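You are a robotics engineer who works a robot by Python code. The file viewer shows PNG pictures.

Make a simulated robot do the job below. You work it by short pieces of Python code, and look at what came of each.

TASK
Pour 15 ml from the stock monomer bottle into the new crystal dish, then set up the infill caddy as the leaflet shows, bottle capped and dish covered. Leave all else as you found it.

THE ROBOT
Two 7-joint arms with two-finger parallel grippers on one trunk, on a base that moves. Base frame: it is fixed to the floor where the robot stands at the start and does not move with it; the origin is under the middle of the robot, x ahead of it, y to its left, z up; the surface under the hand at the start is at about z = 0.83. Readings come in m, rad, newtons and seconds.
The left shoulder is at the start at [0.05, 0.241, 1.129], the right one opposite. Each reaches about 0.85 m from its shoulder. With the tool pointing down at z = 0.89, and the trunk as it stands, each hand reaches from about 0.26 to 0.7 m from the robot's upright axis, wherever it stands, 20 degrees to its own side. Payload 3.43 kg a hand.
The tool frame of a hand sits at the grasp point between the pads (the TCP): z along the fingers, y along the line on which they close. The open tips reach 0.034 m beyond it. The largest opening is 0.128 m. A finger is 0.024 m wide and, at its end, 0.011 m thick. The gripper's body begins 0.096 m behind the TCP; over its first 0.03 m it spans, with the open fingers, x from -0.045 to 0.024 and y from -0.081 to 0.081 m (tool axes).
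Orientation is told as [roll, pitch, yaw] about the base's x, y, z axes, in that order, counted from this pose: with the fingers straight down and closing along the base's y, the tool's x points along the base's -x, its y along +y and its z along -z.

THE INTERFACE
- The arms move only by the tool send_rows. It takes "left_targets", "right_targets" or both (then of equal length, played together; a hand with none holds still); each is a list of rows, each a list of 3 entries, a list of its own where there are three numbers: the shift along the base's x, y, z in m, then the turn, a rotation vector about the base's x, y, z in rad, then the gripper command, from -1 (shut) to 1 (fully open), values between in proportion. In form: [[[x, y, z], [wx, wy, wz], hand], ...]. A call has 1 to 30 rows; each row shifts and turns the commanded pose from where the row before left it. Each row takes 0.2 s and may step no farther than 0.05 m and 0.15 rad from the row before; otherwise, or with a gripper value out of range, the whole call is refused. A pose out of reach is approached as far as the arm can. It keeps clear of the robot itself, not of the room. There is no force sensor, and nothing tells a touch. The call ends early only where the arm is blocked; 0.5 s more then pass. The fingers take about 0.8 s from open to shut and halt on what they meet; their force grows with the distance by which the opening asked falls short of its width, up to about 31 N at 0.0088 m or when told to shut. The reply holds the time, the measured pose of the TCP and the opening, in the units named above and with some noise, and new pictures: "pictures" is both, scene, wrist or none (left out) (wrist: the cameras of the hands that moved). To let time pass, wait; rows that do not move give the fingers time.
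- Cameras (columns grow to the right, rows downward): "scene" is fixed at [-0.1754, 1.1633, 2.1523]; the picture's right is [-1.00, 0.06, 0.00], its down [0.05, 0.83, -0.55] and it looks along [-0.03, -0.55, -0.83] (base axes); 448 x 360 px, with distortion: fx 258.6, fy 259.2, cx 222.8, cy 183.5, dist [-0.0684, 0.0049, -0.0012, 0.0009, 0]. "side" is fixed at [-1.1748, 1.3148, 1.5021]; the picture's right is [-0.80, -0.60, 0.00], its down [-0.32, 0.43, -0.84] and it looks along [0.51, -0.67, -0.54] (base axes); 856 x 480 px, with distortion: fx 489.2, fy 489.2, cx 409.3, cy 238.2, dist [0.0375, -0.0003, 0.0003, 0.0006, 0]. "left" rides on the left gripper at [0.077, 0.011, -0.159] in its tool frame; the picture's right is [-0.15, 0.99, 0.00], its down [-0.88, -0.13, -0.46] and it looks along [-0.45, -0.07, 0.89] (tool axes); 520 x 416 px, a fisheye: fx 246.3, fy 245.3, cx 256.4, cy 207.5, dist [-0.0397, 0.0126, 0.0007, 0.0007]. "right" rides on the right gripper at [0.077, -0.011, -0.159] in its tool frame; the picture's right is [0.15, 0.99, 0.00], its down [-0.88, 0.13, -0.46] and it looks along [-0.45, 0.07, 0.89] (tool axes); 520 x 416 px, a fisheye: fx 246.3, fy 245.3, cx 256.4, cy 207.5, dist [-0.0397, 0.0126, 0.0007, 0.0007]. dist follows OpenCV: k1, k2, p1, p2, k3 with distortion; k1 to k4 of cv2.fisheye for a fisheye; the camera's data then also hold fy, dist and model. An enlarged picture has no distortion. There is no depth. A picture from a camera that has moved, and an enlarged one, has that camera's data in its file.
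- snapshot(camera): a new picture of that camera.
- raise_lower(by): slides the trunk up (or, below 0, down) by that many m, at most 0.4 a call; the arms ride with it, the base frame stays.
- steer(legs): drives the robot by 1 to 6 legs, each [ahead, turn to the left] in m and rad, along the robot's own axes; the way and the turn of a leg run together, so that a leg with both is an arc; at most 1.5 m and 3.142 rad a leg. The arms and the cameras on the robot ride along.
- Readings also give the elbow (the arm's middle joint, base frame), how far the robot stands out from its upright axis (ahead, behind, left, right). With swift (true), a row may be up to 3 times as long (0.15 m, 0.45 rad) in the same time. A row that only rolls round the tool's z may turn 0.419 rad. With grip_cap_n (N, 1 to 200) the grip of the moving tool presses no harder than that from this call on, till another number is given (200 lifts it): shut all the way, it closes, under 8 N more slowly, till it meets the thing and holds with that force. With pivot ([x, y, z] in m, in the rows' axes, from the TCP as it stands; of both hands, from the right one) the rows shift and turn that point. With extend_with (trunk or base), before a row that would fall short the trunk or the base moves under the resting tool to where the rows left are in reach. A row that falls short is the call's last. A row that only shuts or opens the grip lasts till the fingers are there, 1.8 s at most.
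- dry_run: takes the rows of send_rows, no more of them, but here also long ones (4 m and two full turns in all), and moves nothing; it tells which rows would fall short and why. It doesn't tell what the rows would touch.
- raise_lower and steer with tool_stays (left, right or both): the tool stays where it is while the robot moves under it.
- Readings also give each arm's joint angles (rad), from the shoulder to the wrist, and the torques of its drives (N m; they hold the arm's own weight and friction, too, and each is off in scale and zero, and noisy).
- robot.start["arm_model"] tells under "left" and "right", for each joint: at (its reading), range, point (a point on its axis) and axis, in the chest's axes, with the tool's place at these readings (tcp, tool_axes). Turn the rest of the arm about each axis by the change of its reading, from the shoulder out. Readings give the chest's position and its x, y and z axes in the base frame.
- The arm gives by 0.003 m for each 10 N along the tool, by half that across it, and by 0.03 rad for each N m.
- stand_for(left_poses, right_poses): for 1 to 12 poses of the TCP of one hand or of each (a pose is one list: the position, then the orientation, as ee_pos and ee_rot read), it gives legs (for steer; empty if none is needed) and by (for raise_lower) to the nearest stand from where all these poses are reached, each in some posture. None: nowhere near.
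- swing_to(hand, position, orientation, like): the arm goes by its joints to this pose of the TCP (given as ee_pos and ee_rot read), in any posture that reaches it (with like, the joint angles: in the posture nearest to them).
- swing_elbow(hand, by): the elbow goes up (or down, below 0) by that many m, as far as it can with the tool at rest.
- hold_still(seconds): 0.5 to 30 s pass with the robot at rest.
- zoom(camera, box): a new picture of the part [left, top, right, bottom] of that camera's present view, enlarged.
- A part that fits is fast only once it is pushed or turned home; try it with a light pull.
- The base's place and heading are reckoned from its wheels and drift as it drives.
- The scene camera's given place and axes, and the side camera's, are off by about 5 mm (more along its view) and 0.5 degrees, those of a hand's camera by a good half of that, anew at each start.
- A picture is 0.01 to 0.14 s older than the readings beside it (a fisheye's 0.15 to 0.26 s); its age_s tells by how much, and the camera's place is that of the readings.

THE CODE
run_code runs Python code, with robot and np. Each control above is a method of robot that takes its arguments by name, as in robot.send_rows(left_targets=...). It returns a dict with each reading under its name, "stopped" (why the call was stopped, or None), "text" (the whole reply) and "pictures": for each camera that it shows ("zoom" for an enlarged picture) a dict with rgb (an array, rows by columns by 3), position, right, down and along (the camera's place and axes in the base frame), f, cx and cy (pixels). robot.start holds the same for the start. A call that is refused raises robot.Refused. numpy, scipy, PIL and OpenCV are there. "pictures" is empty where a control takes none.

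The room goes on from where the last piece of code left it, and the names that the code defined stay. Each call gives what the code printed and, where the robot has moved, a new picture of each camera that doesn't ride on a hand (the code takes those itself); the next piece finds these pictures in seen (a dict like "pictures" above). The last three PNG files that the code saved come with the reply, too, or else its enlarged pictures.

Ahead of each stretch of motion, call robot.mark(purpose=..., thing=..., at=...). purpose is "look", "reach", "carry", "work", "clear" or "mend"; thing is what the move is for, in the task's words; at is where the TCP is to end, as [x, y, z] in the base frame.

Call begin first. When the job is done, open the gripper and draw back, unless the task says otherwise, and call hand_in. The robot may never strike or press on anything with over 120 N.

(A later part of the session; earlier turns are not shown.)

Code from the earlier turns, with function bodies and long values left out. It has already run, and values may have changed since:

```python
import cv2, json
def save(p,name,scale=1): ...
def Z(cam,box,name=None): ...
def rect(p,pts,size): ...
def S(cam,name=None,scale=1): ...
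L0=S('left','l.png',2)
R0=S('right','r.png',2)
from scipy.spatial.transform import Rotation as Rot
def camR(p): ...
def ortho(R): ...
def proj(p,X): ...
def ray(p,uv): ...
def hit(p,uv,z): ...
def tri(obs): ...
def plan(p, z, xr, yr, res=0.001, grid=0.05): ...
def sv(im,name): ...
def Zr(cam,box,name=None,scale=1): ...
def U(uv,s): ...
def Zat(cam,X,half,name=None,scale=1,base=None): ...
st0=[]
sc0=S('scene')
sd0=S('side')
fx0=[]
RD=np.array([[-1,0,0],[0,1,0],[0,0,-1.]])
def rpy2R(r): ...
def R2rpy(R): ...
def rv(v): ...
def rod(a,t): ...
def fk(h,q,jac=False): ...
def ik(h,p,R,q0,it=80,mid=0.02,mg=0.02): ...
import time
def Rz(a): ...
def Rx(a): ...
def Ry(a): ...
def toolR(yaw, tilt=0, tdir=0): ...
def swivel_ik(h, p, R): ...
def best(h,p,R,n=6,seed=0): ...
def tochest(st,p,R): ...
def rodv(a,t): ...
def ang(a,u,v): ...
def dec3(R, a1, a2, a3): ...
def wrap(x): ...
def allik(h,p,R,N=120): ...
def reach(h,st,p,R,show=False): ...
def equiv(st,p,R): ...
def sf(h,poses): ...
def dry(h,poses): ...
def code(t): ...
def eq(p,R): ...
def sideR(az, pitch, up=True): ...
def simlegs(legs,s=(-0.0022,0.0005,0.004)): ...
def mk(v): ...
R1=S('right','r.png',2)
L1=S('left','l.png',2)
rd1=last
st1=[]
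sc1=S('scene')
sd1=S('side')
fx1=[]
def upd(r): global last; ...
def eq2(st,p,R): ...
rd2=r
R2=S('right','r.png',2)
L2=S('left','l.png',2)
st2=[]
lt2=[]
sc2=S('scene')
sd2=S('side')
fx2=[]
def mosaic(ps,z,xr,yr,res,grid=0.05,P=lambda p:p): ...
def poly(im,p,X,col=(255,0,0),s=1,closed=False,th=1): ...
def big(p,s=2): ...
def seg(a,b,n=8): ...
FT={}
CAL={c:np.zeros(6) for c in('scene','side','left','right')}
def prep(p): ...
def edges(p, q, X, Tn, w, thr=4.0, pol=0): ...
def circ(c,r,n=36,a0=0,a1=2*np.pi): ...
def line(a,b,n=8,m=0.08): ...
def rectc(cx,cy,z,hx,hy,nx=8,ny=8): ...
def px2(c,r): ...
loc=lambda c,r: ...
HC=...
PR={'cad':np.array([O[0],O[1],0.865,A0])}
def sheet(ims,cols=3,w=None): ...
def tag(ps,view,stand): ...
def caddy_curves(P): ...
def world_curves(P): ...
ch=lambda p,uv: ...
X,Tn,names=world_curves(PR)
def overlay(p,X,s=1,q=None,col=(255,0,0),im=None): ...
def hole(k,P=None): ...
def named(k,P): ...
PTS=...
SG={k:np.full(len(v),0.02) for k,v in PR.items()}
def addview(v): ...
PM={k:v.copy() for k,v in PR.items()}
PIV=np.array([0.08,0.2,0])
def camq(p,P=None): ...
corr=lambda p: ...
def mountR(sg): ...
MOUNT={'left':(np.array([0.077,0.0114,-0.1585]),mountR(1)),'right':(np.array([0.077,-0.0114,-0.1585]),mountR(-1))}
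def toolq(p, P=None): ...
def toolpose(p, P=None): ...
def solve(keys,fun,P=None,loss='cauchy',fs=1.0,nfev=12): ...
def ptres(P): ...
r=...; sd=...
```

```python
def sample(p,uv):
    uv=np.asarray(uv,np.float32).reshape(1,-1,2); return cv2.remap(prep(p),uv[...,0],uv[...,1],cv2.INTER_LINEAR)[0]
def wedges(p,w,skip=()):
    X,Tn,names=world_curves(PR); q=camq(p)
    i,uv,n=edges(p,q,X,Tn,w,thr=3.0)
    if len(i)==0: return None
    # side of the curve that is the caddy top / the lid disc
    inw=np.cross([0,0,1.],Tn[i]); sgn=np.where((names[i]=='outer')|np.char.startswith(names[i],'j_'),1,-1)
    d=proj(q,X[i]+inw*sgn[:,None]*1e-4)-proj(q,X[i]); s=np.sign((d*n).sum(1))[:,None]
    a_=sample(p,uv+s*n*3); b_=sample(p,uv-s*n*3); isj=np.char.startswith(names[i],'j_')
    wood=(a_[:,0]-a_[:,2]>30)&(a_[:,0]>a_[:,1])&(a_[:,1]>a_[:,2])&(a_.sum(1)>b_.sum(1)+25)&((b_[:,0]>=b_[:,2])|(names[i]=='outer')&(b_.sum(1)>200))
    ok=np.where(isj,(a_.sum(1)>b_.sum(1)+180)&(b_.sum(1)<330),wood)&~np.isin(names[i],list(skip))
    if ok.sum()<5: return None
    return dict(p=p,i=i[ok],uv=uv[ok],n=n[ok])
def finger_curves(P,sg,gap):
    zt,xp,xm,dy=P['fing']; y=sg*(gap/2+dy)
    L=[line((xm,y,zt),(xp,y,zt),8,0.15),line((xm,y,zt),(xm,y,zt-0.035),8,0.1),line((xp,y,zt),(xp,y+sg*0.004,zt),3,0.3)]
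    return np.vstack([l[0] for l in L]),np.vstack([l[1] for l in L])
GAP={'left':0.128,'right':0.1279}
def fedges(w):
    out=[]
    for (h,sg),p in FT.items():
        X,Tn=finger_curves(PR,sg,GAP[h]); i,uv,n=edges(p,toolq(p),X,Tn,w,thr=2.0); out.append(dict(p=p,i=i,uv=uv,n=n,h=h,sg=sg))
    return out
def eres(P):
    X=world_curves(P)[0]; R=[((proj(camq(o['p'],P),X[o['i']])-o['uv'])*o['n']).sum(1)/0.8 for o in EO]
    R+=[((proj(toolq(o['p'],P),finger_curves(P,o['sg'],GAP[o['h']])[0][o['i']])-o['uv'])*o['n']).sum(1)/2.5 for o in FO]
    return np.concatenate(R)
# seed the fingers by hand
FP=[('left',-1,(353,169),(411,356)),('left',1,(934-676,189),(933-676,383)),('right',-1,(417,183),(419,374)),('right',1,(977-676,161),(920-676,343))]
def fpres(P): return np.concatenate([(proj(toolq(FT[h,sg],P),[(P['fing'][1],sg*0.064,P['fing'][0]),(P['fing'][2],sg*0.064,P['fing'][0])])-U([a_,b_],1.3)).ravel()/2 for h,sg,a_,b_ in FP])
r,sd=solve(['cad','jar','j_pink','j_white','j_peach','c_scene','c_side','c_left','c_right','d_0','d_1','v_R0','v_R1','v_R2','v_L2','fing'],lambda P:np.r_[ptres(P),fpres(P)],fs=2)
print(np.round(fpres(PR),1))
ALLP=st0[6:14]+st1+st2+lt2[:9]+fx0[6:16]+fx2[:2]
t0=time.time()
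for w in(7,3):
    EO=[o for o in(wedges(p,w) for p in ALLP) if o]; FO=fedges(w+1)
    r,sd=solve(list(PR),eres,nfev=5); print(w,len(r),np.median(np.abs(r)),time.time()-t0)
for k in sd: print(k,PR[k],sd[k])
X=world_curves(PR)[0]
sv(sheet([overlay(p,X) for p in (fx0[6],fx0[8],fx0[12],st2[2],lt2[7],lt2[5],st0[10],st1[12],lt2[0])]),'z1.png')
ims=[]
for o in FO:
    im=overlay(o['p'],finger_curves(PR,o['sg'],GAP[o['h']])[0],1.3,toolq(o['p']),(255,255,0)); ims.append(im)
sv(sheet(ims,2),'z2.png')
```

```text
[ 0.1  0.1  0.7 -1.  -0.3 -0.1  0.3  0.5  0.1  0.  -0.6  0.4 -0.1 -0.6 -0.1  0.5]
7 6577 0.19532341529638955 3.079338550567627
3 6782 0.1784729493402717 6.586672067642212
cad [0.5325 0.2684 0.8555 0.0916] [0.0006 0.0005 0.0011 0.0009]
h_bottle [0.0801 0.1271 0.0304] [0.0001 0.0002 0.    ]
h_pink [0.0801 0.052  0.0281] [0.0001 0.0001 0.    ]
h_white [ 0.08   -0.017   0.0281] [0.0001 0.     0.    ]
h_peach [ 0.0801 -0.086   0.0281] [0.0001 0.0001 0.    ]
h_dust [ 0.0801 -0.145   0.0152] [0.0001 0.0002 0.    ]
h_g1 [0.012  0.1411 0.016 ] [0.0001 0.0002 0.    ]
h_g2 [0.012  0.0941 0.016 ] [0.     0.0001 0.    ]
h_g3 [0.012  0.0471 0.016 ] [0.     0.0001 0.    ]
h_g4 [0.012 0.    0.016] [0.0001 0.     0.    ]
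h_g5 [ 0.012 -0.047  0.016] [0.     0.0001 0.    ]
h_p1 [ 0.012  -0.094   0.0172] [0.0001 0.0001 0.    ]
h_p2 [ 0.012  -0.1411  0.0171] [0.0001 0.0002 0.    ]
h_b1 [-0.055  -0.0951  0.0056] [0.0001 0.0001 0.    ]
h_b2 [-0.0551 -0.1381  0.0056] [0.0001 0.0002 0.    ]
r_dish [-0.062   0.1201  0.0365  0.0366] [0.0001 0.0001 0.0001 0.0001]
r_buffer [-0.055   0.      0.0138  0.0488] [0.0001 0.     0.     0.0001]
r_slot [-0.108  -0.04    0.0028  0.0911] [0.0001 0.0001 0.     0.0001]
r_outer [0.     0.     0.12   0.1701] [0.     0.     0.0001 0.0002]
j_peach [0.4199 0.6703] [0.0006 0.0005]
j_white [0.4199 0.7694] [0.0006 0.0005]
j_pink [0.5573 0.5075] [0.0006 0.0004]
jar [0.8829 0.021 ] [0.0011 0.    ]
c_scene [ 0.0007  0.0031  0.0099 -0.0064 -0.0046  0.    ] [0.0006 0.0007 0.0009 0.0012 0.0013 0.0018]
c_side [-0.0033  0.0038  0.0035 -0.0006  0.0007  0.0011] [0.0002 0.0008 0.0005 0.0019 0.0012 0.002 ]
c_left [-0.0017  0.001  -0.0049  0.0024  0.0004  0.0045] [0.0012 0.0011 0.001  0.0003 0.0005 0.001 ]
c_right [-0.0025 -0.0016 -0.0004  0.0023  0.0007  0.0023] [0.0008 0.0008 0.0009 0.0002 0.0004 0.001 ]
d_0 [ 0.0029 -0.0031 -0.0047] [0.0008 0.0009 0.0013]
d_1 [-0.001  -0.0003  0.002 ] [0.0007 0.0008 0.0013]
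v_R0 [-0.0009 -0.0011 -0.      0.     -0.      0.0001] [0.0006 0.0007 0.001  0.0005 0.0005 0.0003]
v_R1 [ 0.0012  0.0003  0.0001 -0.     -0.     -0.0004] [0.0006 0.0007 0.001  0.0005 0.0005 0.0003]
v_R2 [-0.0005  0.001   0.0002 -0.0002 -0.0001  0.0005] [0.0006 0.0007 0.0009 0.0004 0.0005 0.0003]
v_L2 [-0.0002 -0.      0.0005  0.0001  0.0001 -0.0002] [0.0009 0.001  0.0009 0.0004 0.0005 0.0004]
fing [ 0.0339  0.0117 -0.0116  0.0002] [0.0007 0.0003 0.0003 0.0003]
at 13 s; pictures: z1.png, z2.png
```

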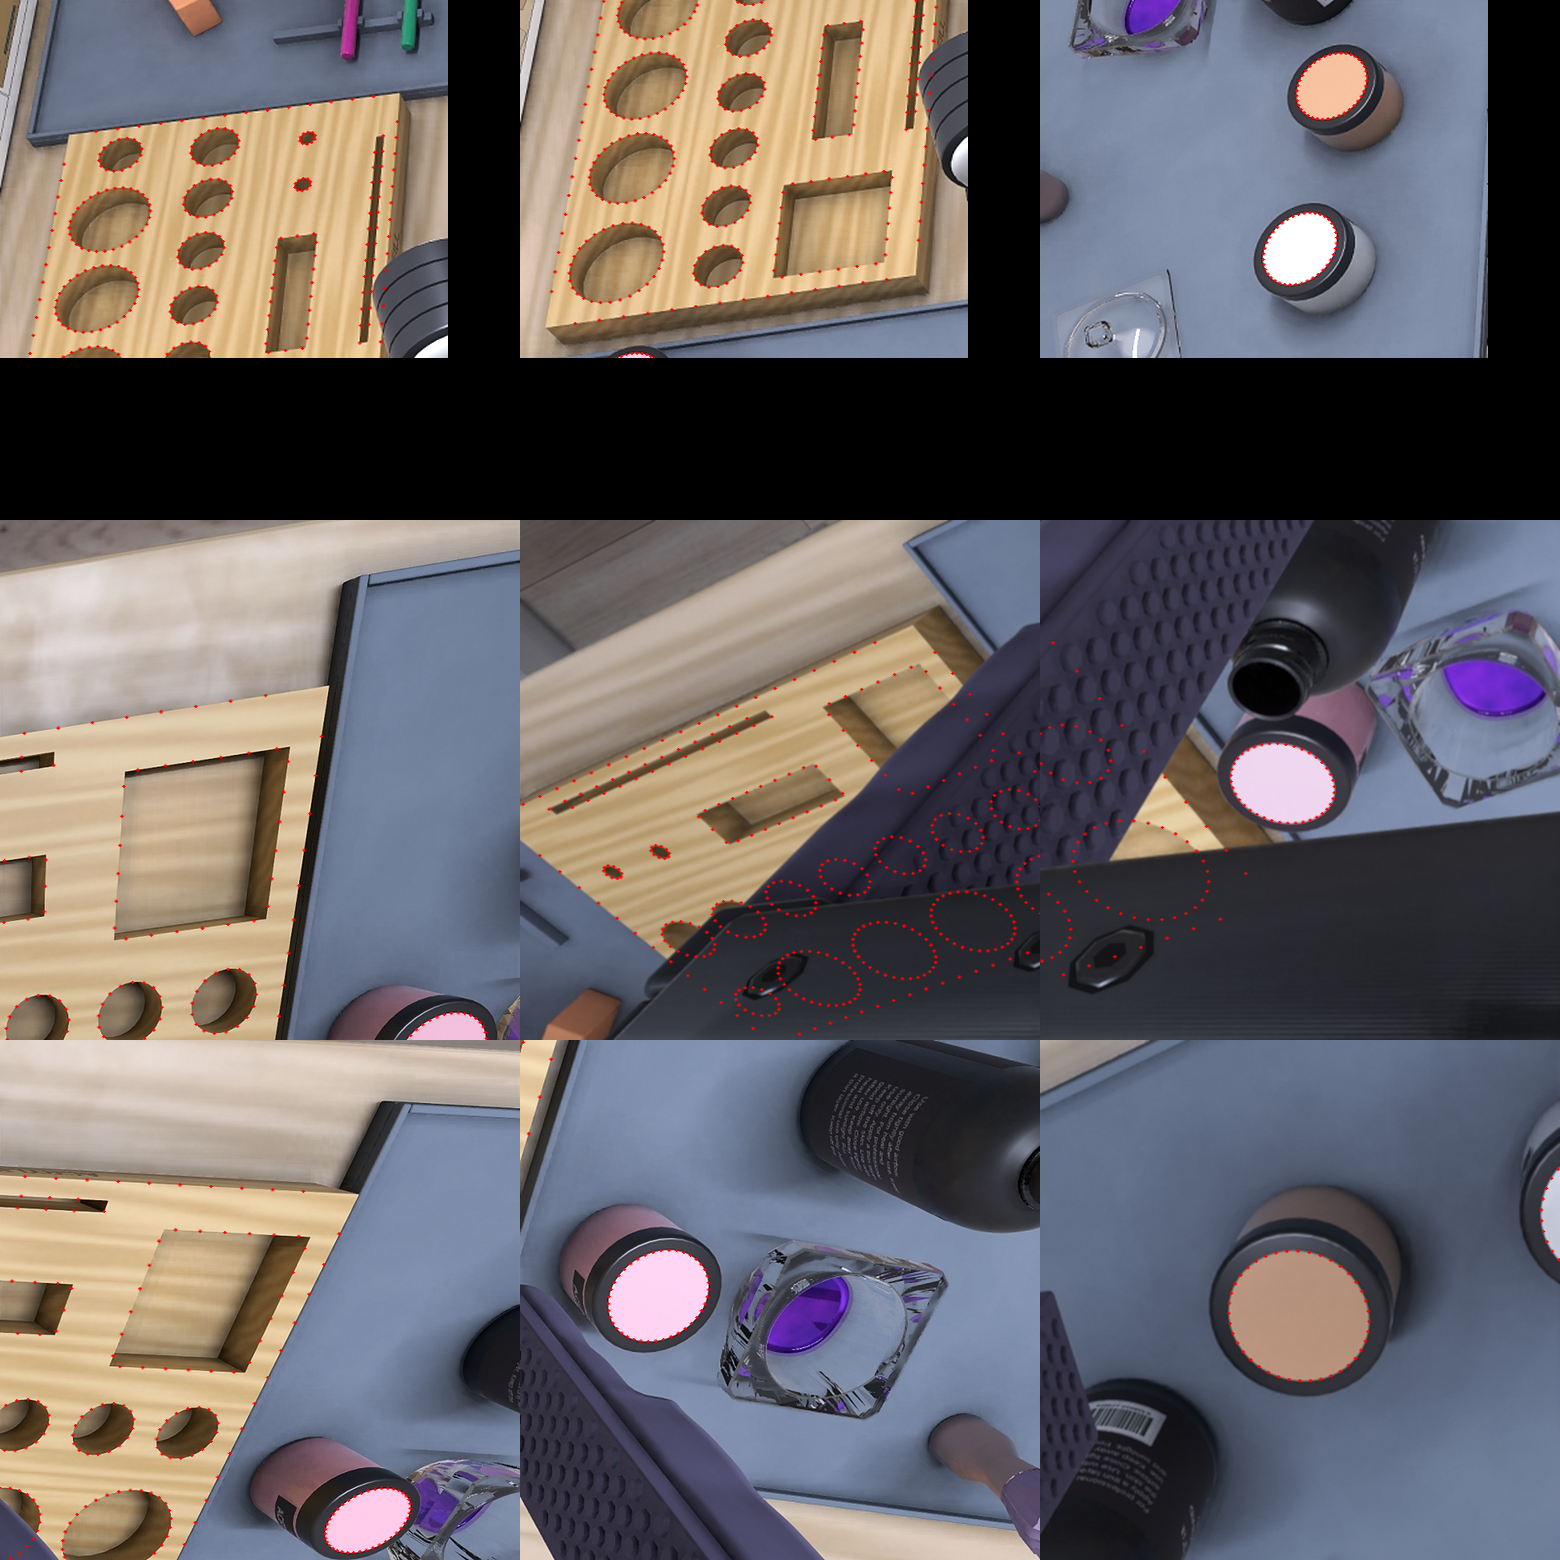

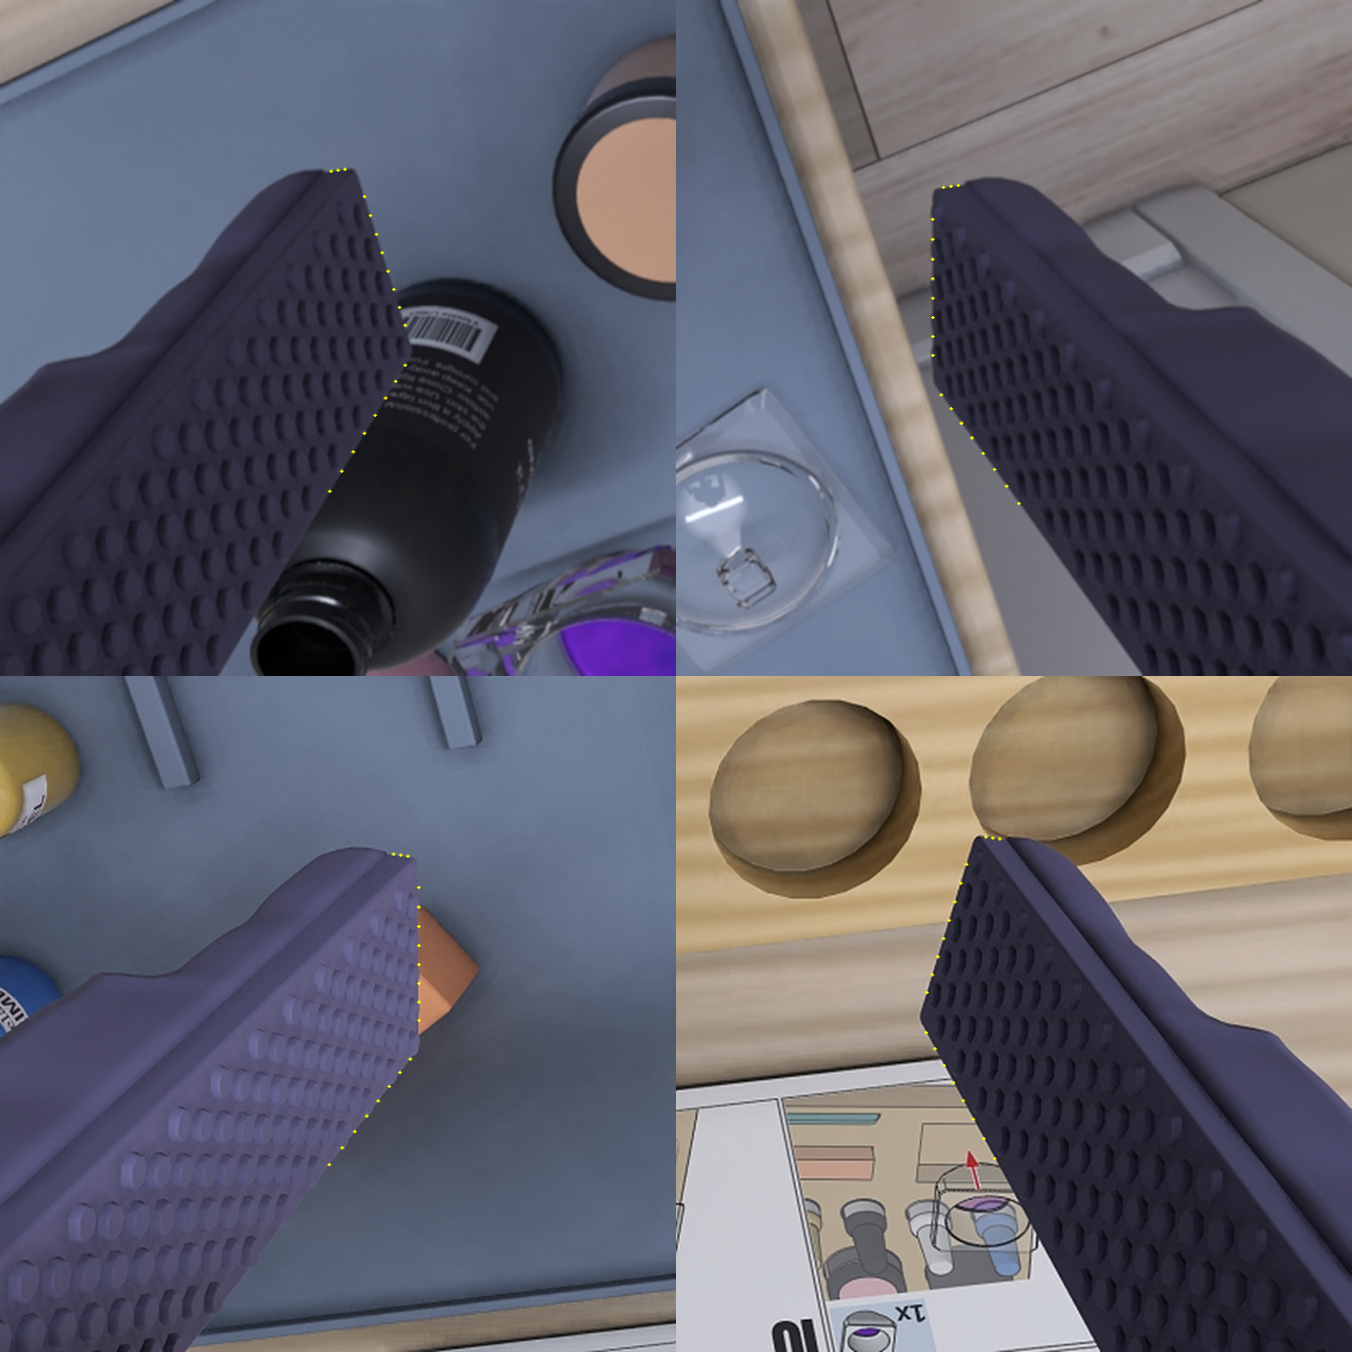

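```python
def addp(k,v,sg=0.01):
    PR[k]=np.array(v,float); PM[k]=PR[k].copy(); SG[k]=np.broadcast_to(np.array(sg,float),PR[k].shape).copy()
def cylsil(q,xy,r0,z0,r1,z1,n=8):
    c=q['position']; ch=c[:2]-xy; D=np.linalg.norm(ch); ph=np.arctan2(ch[1],ch[0]); sl=(r1-r0)/(z1-z0)
    a=np.arccos(np.clip((r0-(z0-c[2])*sl)/D,-1,1)); L=[]
    for s in(1,-1):
        e=np.array([np.cos(ph+s*a),np.sin(ph+s*a)]); A_,B_=np.r_[xy+r0*e,z0],np.r_[xy+r1*e,z1]
        L.append(line(A_,B_,n) if s>0 else line(B_,A_,n))
    return cat(L)
def cat(L): return np.vstack([l[0] for l in L]),np.vstack([l[1] for l in L])
def arc(q,xy,r,z,side,half=70,n=12):
    ch=q['position'][:2]-xy; ph=np.arctan2(ch[1],ch[0])+(0 if side=='near' else np.pi); h=np.radians(half)
    return circ(np.r_[xy,z],r,n,ph-h,ph+h)
def fitobj(keys,fn,pics,ws=(8,4,2.5),thr=3.0,cq=camq,extra=None,verbose=True):
    for w in ws:
        O_=[]
        for p in pics:
            q=cq(p); X,Tn=fn(PR,q)[:2]; i,uv,n=edges(p,q,X,Tn,w,thr)
            if len(i): O_.append((p,q,i,uv,n))
        def res(P):
            r=[((proj(q,fn(P,q)[0][i])-uv)*n).sum(1)/0.8 for p,q,i,uv,n in O_]
            return np.concatenate(r+([extra(P)] if extra else []))
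        r,sd=solve(keys,res,nfev=8,fs=max(1,w/3))
    if verbose:
        print('n',len(r),'med %.2f'%np.median(np.abs(r)),'inl %.2f'%np.mean(np.abs(r)<1.5))
        for k in keys: print('  ',k,PR[k],sd[k])
def crop(p,q,X,pad=25,size=520,col=(255,0,0),gain=1.0):
    uv=proj(q,X); H,W=p['rgb'].shape[:2]; ok=(uv[:,0]>0)&(uv[:,0]<W)&(uv[:,1]>0)&(uv[:,1]<H)
    if not ok.any(): return np.zeros((size,size,3),np.uint8)
    lo=uv[ok].min(0)-pad; hi=uv[ok].max(0)+pad; c=(lo+hi)/2; h=(hi-lo).max()/2; s=size/(2*h)
    M=np.array([[s,0,-s*(c[0]-h)],[0,s,-s*(c[1]-h)]]); src=(255*(p['rgb']/255.)**(1/gain)).astype(np.uint8); im=cv2.warpAffine(src,M,(size,size),flags=cv2.INTER_CUBIC)
    if col:
      for u in uv[ok]@M[:,:2].T+M[:,2]: cv2.circle(im,tuple(np.round(u*16).astype(int)),18,col,-1,cv2.LINE_AA,4)
    return im
def show(fn,pics,name,cols=3,size=520,cq=camq,gain=1.0,pad=25):
    sv(sheet([crop(p,cq(p),fn(PR,cq(p))[0],pad,size,gain=gain) for p in pics],cols),name)
# jar: lid radius, body radius, mat height
addp('jarb',[0.0275,0.0266,0.8365])
def jarfn(k):
    def fn(P,q):
        xy=P['j_'+k]; zt=P['jar'][0]; rl,rb,zb=P['jarb']
        return cat([cylsil(q,xy,rl,zt-0.009,rl,zt-0.003,3),cylsil(q,xy,rb,zb+0.004,rb,zt-0.014,6),arc(q,xy,rb-0.0005,zb+0.0005,'near',50,8)])
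    return fn
fitobj(['jarb'],jarfn('white'),[fx0[13],fx0[12],fx2[7],lt2[1],fx2[9]])
show(jarfn('white'),[fx0[13],fx0[12],lt2[1]],'z1.png')
m,e=tri([(camq(lt2[5]),(226,170)),(camq(fx0[10]),(274,146)),(camq(fx0[11]),(388,47))]); print('mouth',m,e)
addp('bot',[m[0],m[1],0.029,m[2],0.0122])
def botfn(P,q):
    x,y,r,zt,rn=P['bot']; xy=np.array([x,y]); zb=P['jarb'][2]
    return cat([cylsil(q,xy,r,zb+0.01,r,zb+0.09,12),arc(q,xy,rn,zt,'far',80,12),arc(q,xy,r-0.001,zb+0.001,'near',50,6)])
BP=[lt2[4],fx0[10],fx0[11],st1[13],st2[14],st2[15]]
fitobj(['bot'],botfn,BP); show(botfn,BP,'z2.png',gain=1.6)
addp('dep',[0.022])
def depfn(P,q):
    return cat([arc(q,hole(k)[:2],P['h_'+k][2]-0.0001,P['cad'][2]-P['dep'][0],'far',40,8) for k in DK])
for DK in (['bottle'],['pink','white','peach'],['dust'],['g1','g2','g3','g4','g5'],['p1','p2']):
    addp('dep',[0.022]); print(DK); fitobj(['dep'],depfn,st2[:9]+st1[:9],ws=(5,3))
DK=list(HC)[:12]; show(depfn,[st2[8],st2[6],st2[3]],'z3.png')
```

```text
n 123 med 0.48 inl 0.80
   jarb [0.0273 0.0269 0.8373] [0.0001 0.     0.0001]
mouth [0.4631 0.5817 0.97  ] [0.0009176238704435958, 0.000977093866988314, 8.523001448696719e-05]
n 219 med 0.38 inl 0.85
   bot [0.4638 0.5818 0.0292 0.9697 0.0116] [0.     0.     0.     0.0001 0.0001]
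['bottle']
n 28 med 0.25 inl 1.00
   dep [0.0197] [0.0001]
['pink', 'white', 'peach']
n 91 med 0.28 inl 0.99
   dep [0.0198] [0.0001]
['dust']
n 10 med 0.28 inl 0.90
   dep [0.0196] [0.0003]
['g1', 'g2', 'g3', 'g4', 'g5']
n 263 med 0.31 inl 1.00
   dep [0.02] [0.0001]
['p1', 'p2']
n 65 med 0.21 inl 1.00
   dep [0.0196] [0.0001]
at 13 s; pictures: z1.png, z2.png, z3.png
```

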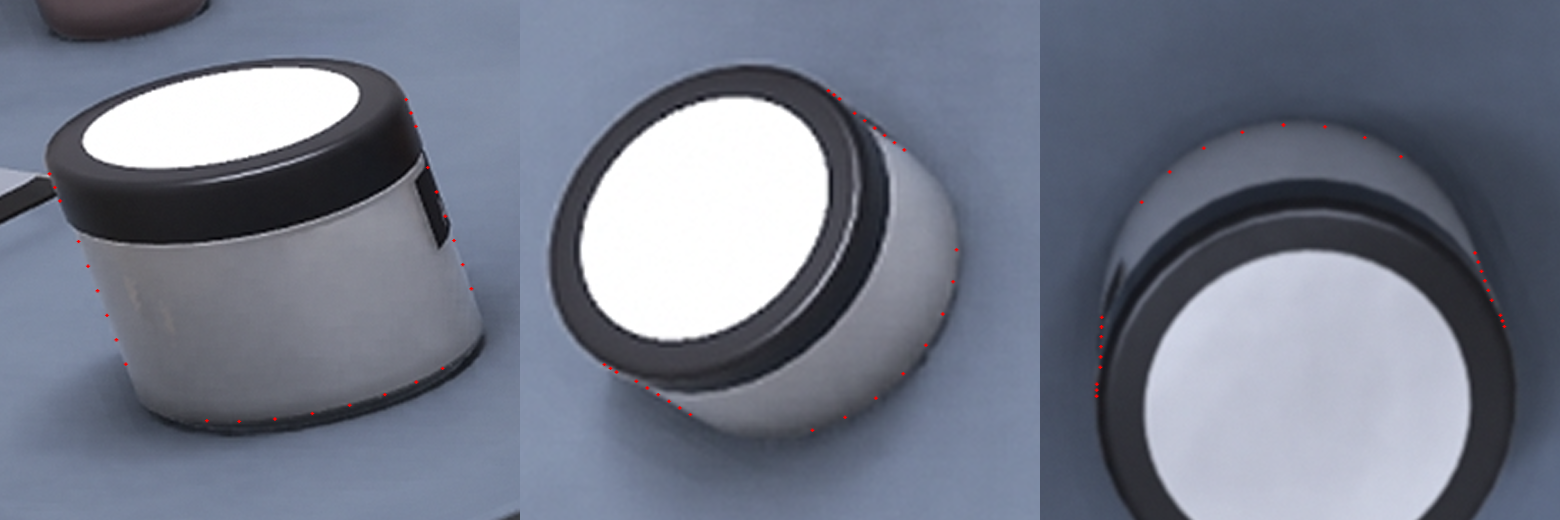

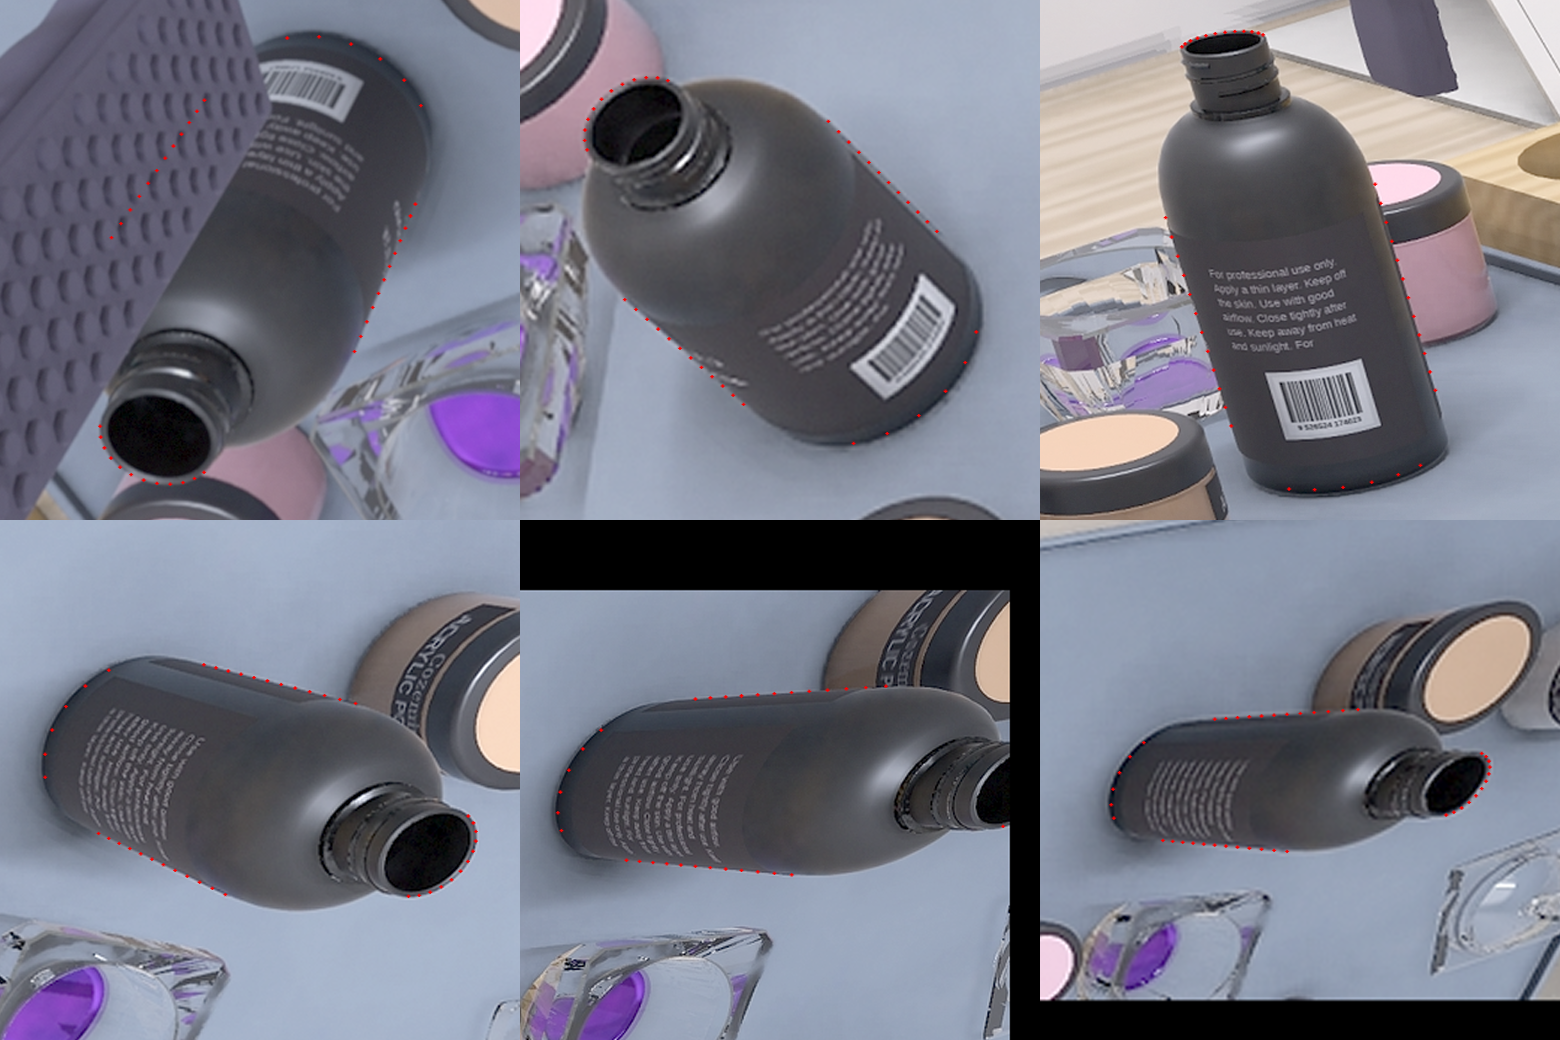

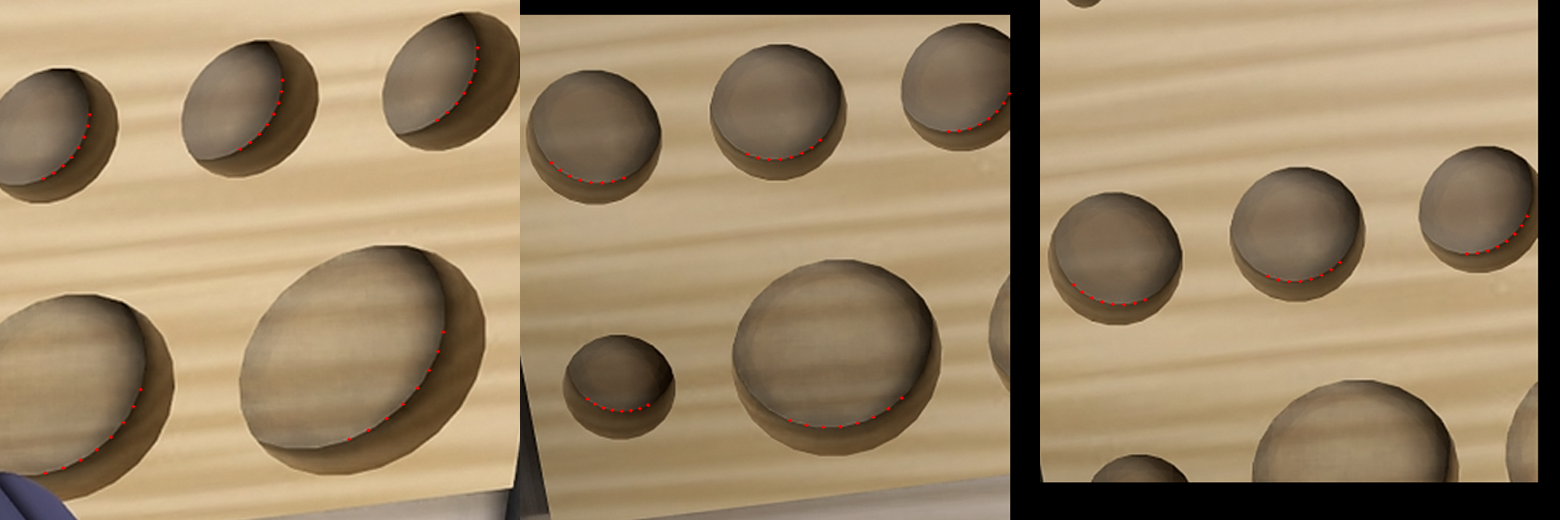

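```python
DP=[lt2[3],st1[12],st2[14],fx0[10],fx0[11],st0[12]]
addp('dish',[0.567,0.597,0.885,0.027]); addp('disc',[0.567,0.597,0.85,0.02])
def purple_fit(p):
    im=p['rgb'].astype(int); return (im[...,2]-im[...,1]>90)
box=np.array([[0.567+i*0.04,0.6+j*0.04,z] for i in(-1,1) for j in(-1,1) for z in(0.845,0.888)])
def cropM(p,q,X,pad=0,size=760):
    uv=proj(q,X); lo=uv.min(0)-pad; hi=uv.max(0)+pad; c=(lo+hi)/2; h=(hi-lo).max()/2; s=size/(2*h)
    r=dict(q); r['f']=q['f']*s; r['cx']=s*(q['cx']-c[0]+h); r['cy']=s*(q['cy']-c[1]+h)
    M=np.array([[s,0,-s*(c[0]-h)],[0,s,-s*(c[1]-h)]]); r['rgb']=cv2.warpAffine(p['rgb'].astype(np.uint8),M,(size,size),flags=cv2.INTER_CUBIC); return r
DC=[cropM(p,camq(p),box) for p in DP]
sv(sheet([d['rgb'] for d in DC[:2]],2),'z1.png'); sv(sheet([d['rgb'] for d in DC[2:4]],2),'z2.png'); sv(sheet([d['rgb'] for d in DC[4:6]],2),'z3.png')
```

```text
at 13 s; pictures: z1.png, z2.png, z3.png
```

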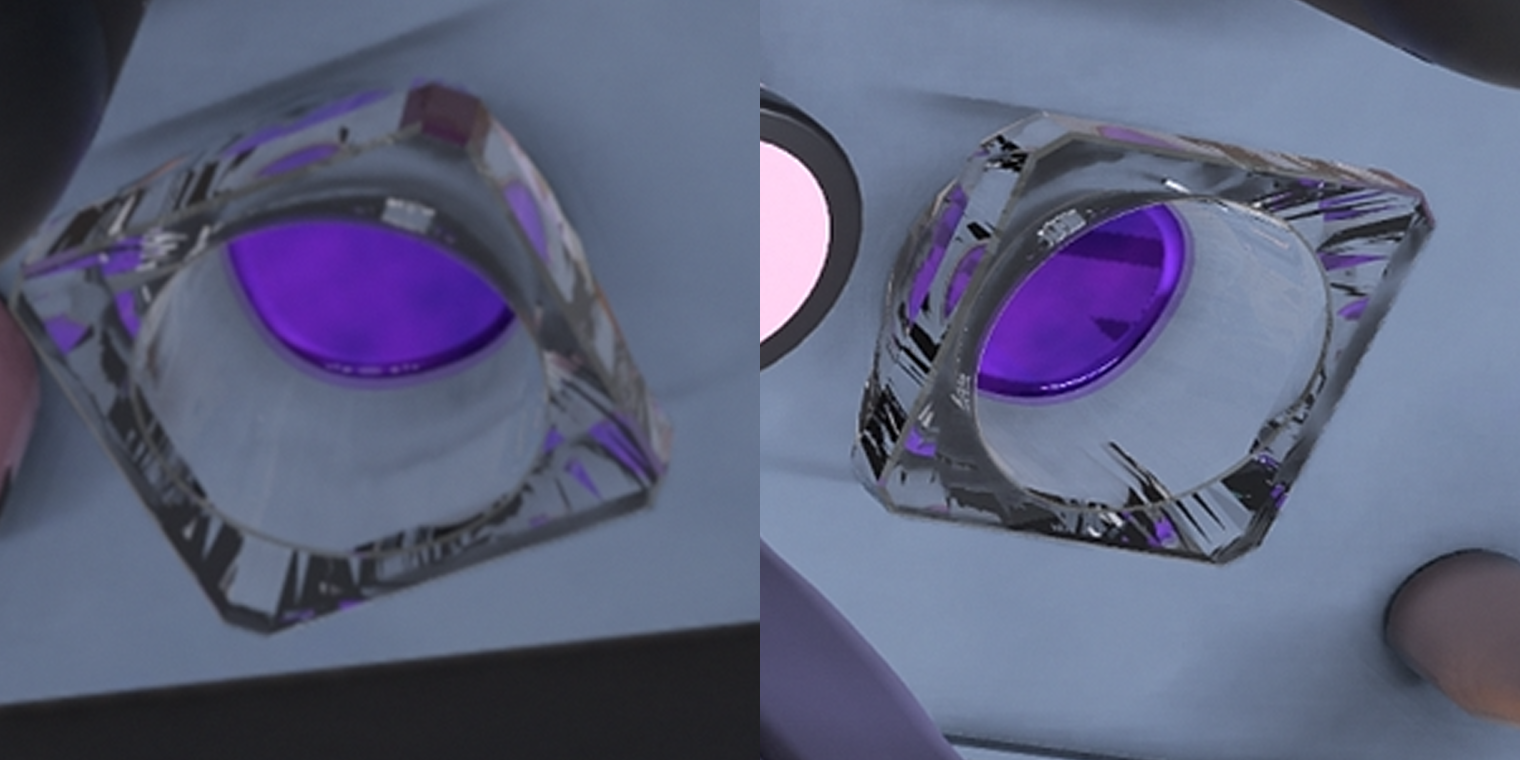

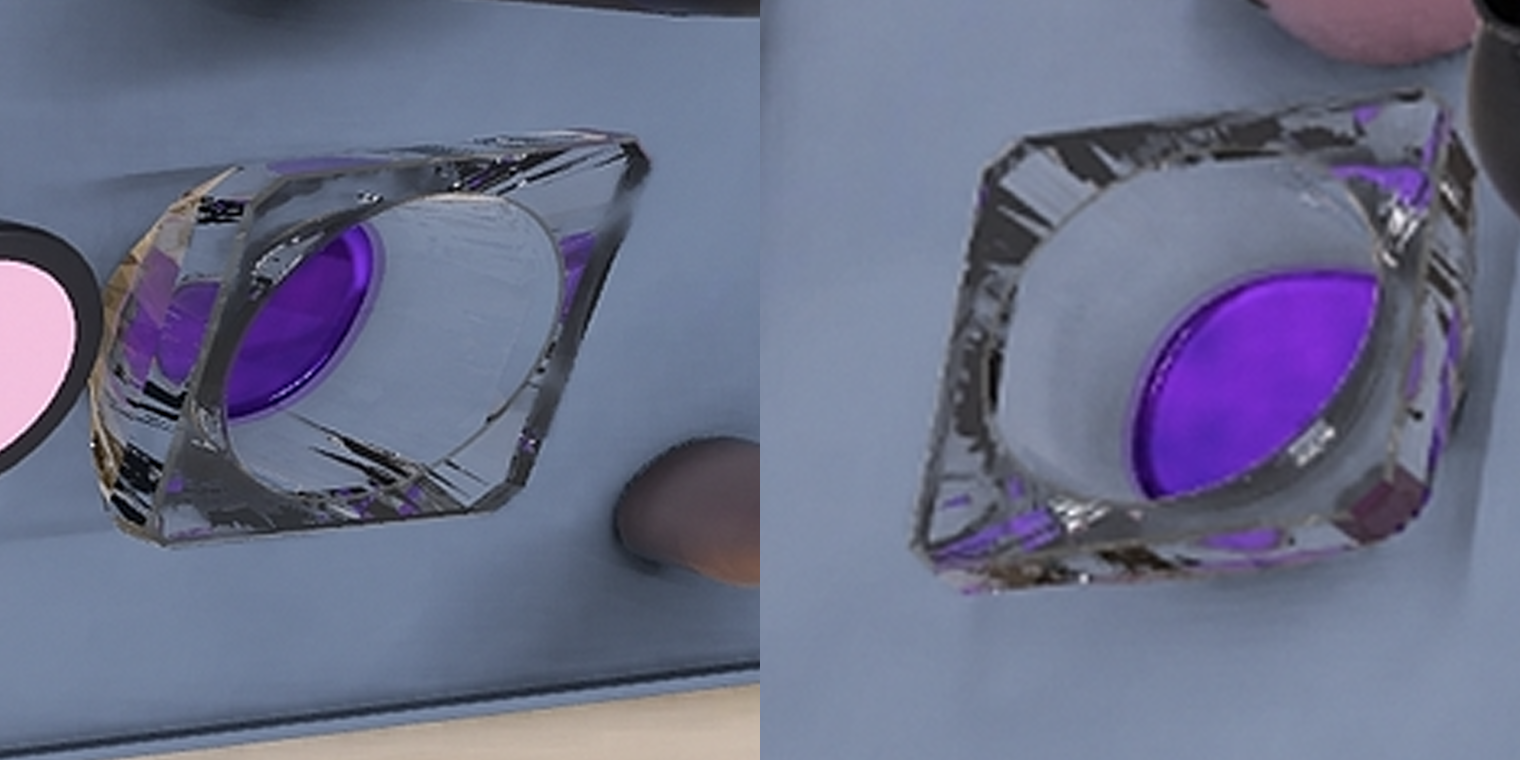

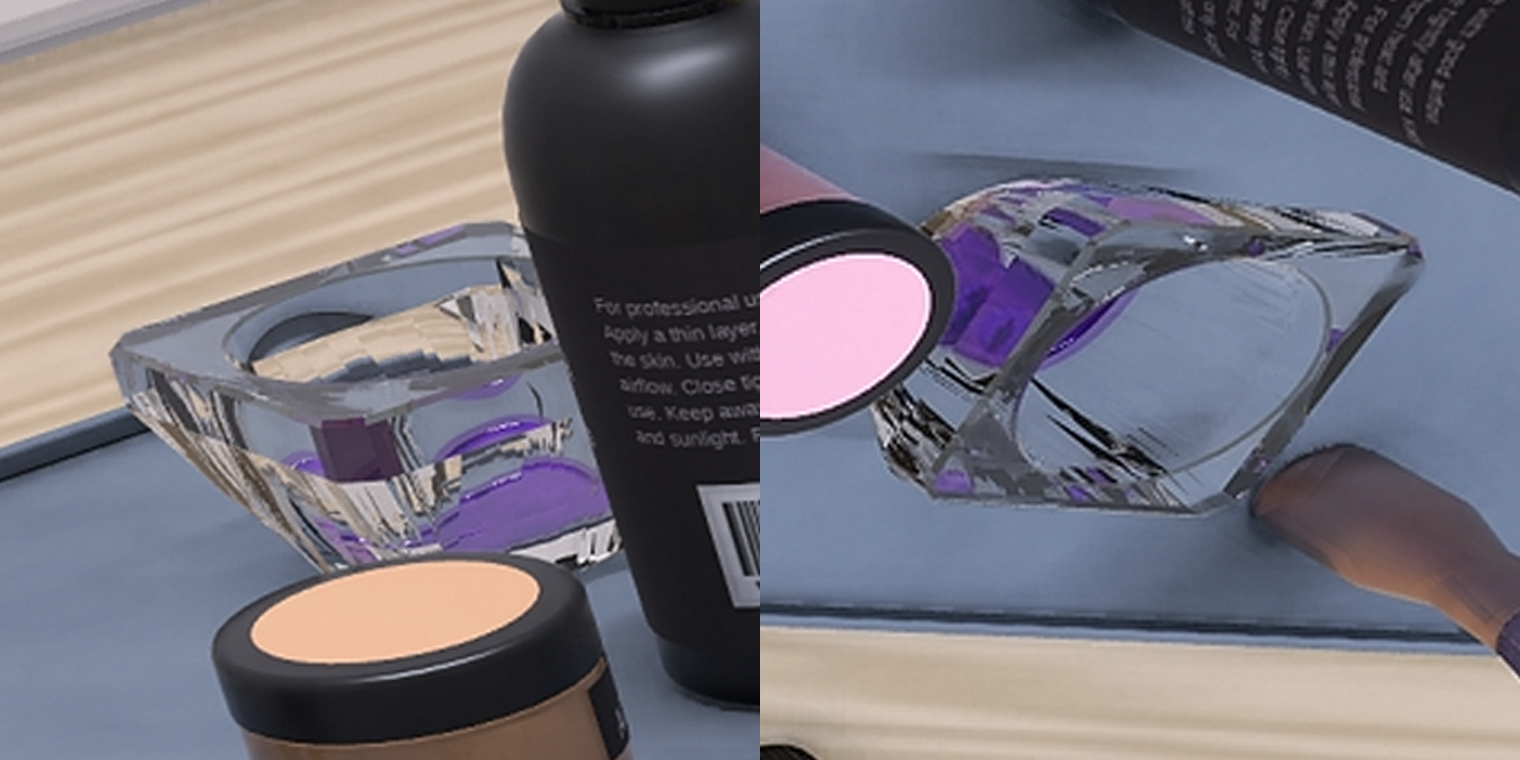

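```python
def off(L,dx): return np.array(L,float)-[dx,0]
RIM=[off([(133,385),(165,280),(215,235),(330,218),(440,243),(520,315),(549,400),(520,485),(440,535),(330,552),(220,520),(160,455)],0),
off([(975,390),(1000,310),(1060,245),(1150,203),(1220,199),(1300,235),(1332,310),(1300,410),(1220,480),(1110,512),(1020,485)],760),
off([(225,420),(260,325),(340,235),(420,197),(490,197),(550,240),(562,300),(525,385),(430,465),(330,493),(255,475)],0),
off([(1000,420),(1015,290),(1080,205),(1180,160),(1280,160),(1360,205),(1381,280),(1350,385),(1270,465),(1160,500),(1050,490)],760)]
DIS=[off([(230,245),(265,325),(320,368),(385,379),(460,365),(512,318)],0),off([(978,392),(1040,399),(1100,385),(1160,325),(1187,255),(1172,205)],760),off([(228,417),(290,400),(345,340),(376,265),(360,225)],0),off([(1150,495),(1132,440),(1150,370),(1210,300),(1290,270),(1378,277)],760)]
SQ=[off([(275,633),(650,503),(20,305),(225,620)],0),off([(890,512),(1220,562),(1260,545),(1433,225)],760),off([(165,546),(495,511),(525,483),(650,165)],0),off([(912,545),(983,170),(1025,138),(1425,88)],760)]
def cres(v,L): return np.concatenate([(np.linalg.norm(hit(DC[i],u,v[2])[:,:2]-v[:2],axis=1)-v[3])/0.0003 for i,u in enumerate(L)])
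r,sd=solve(['dish'],lambda P:cres(P['dish'],RIM)); print(PR['dish'],sd,r.std())
r,sd=solve(['disc'],lambda P:cres(P['disc'],DIS)); print(PR['disc'],sd,r.std())
addp('dsq',[0.1,0.035,0.883],[0.2,0.01,0.01])
def sqres(P):
    a,h,z=P['dsq']; X=np.vstack([hit(DC[i],u,z) for i,u in enumerate(SQ)])[:,:2]-P['dish'][:2]; L=X@Rz(a)[:2,:2]
    return (np.abs(L).max(1)-h)/0.0003
r,sd=solve(['dsq'],sqres); print(PR['dsq'],sd,r)
def dishfn(P,q):
    d=P['dish']; a,h,z=P['dsq']; X,Tn=rectc(0,0,z,h,h,10,10)
    return cat([circ(d[:3],d[3],40),circ(P['disc'][:3],P['disc'][3],40),(X@Rz(a).T+[d[0],d[1],0],Tn@Rz(a).T)])
ims=[overlay(d,dishfn(PR,d)[0],1,d) for d in DC]
sv(sheet(ims[:4],2),'z1.png'); sv(sheet(ims[4:],2),'z2.png')
```

```text
[0.5582 0.5959 0.877  0.03  ] {'dish': array([0.0001, 0.0001, 0.0001, 0.0001])} 2.1476959603039463
[0.5582 0.596  0.8458 0.0225] {'disc': array([0.0002, 0.0001, 0.0004, 0.0003])} 1.9306717703874665
[0.0564 0.0341 0.8814] {'dsq': array([0.0044, 0.0002, 0.0003])} [-0.4061  1.5078 -3.1408 -2.6657  4.2316  0.0009 -4.0439 -4.2092  5.6027  1.1577 -7.6331 -6.2425 -0.7375  0.7642 -0.0409  2.0439]
at 13 s; pictures: z1.png, z2.png
```

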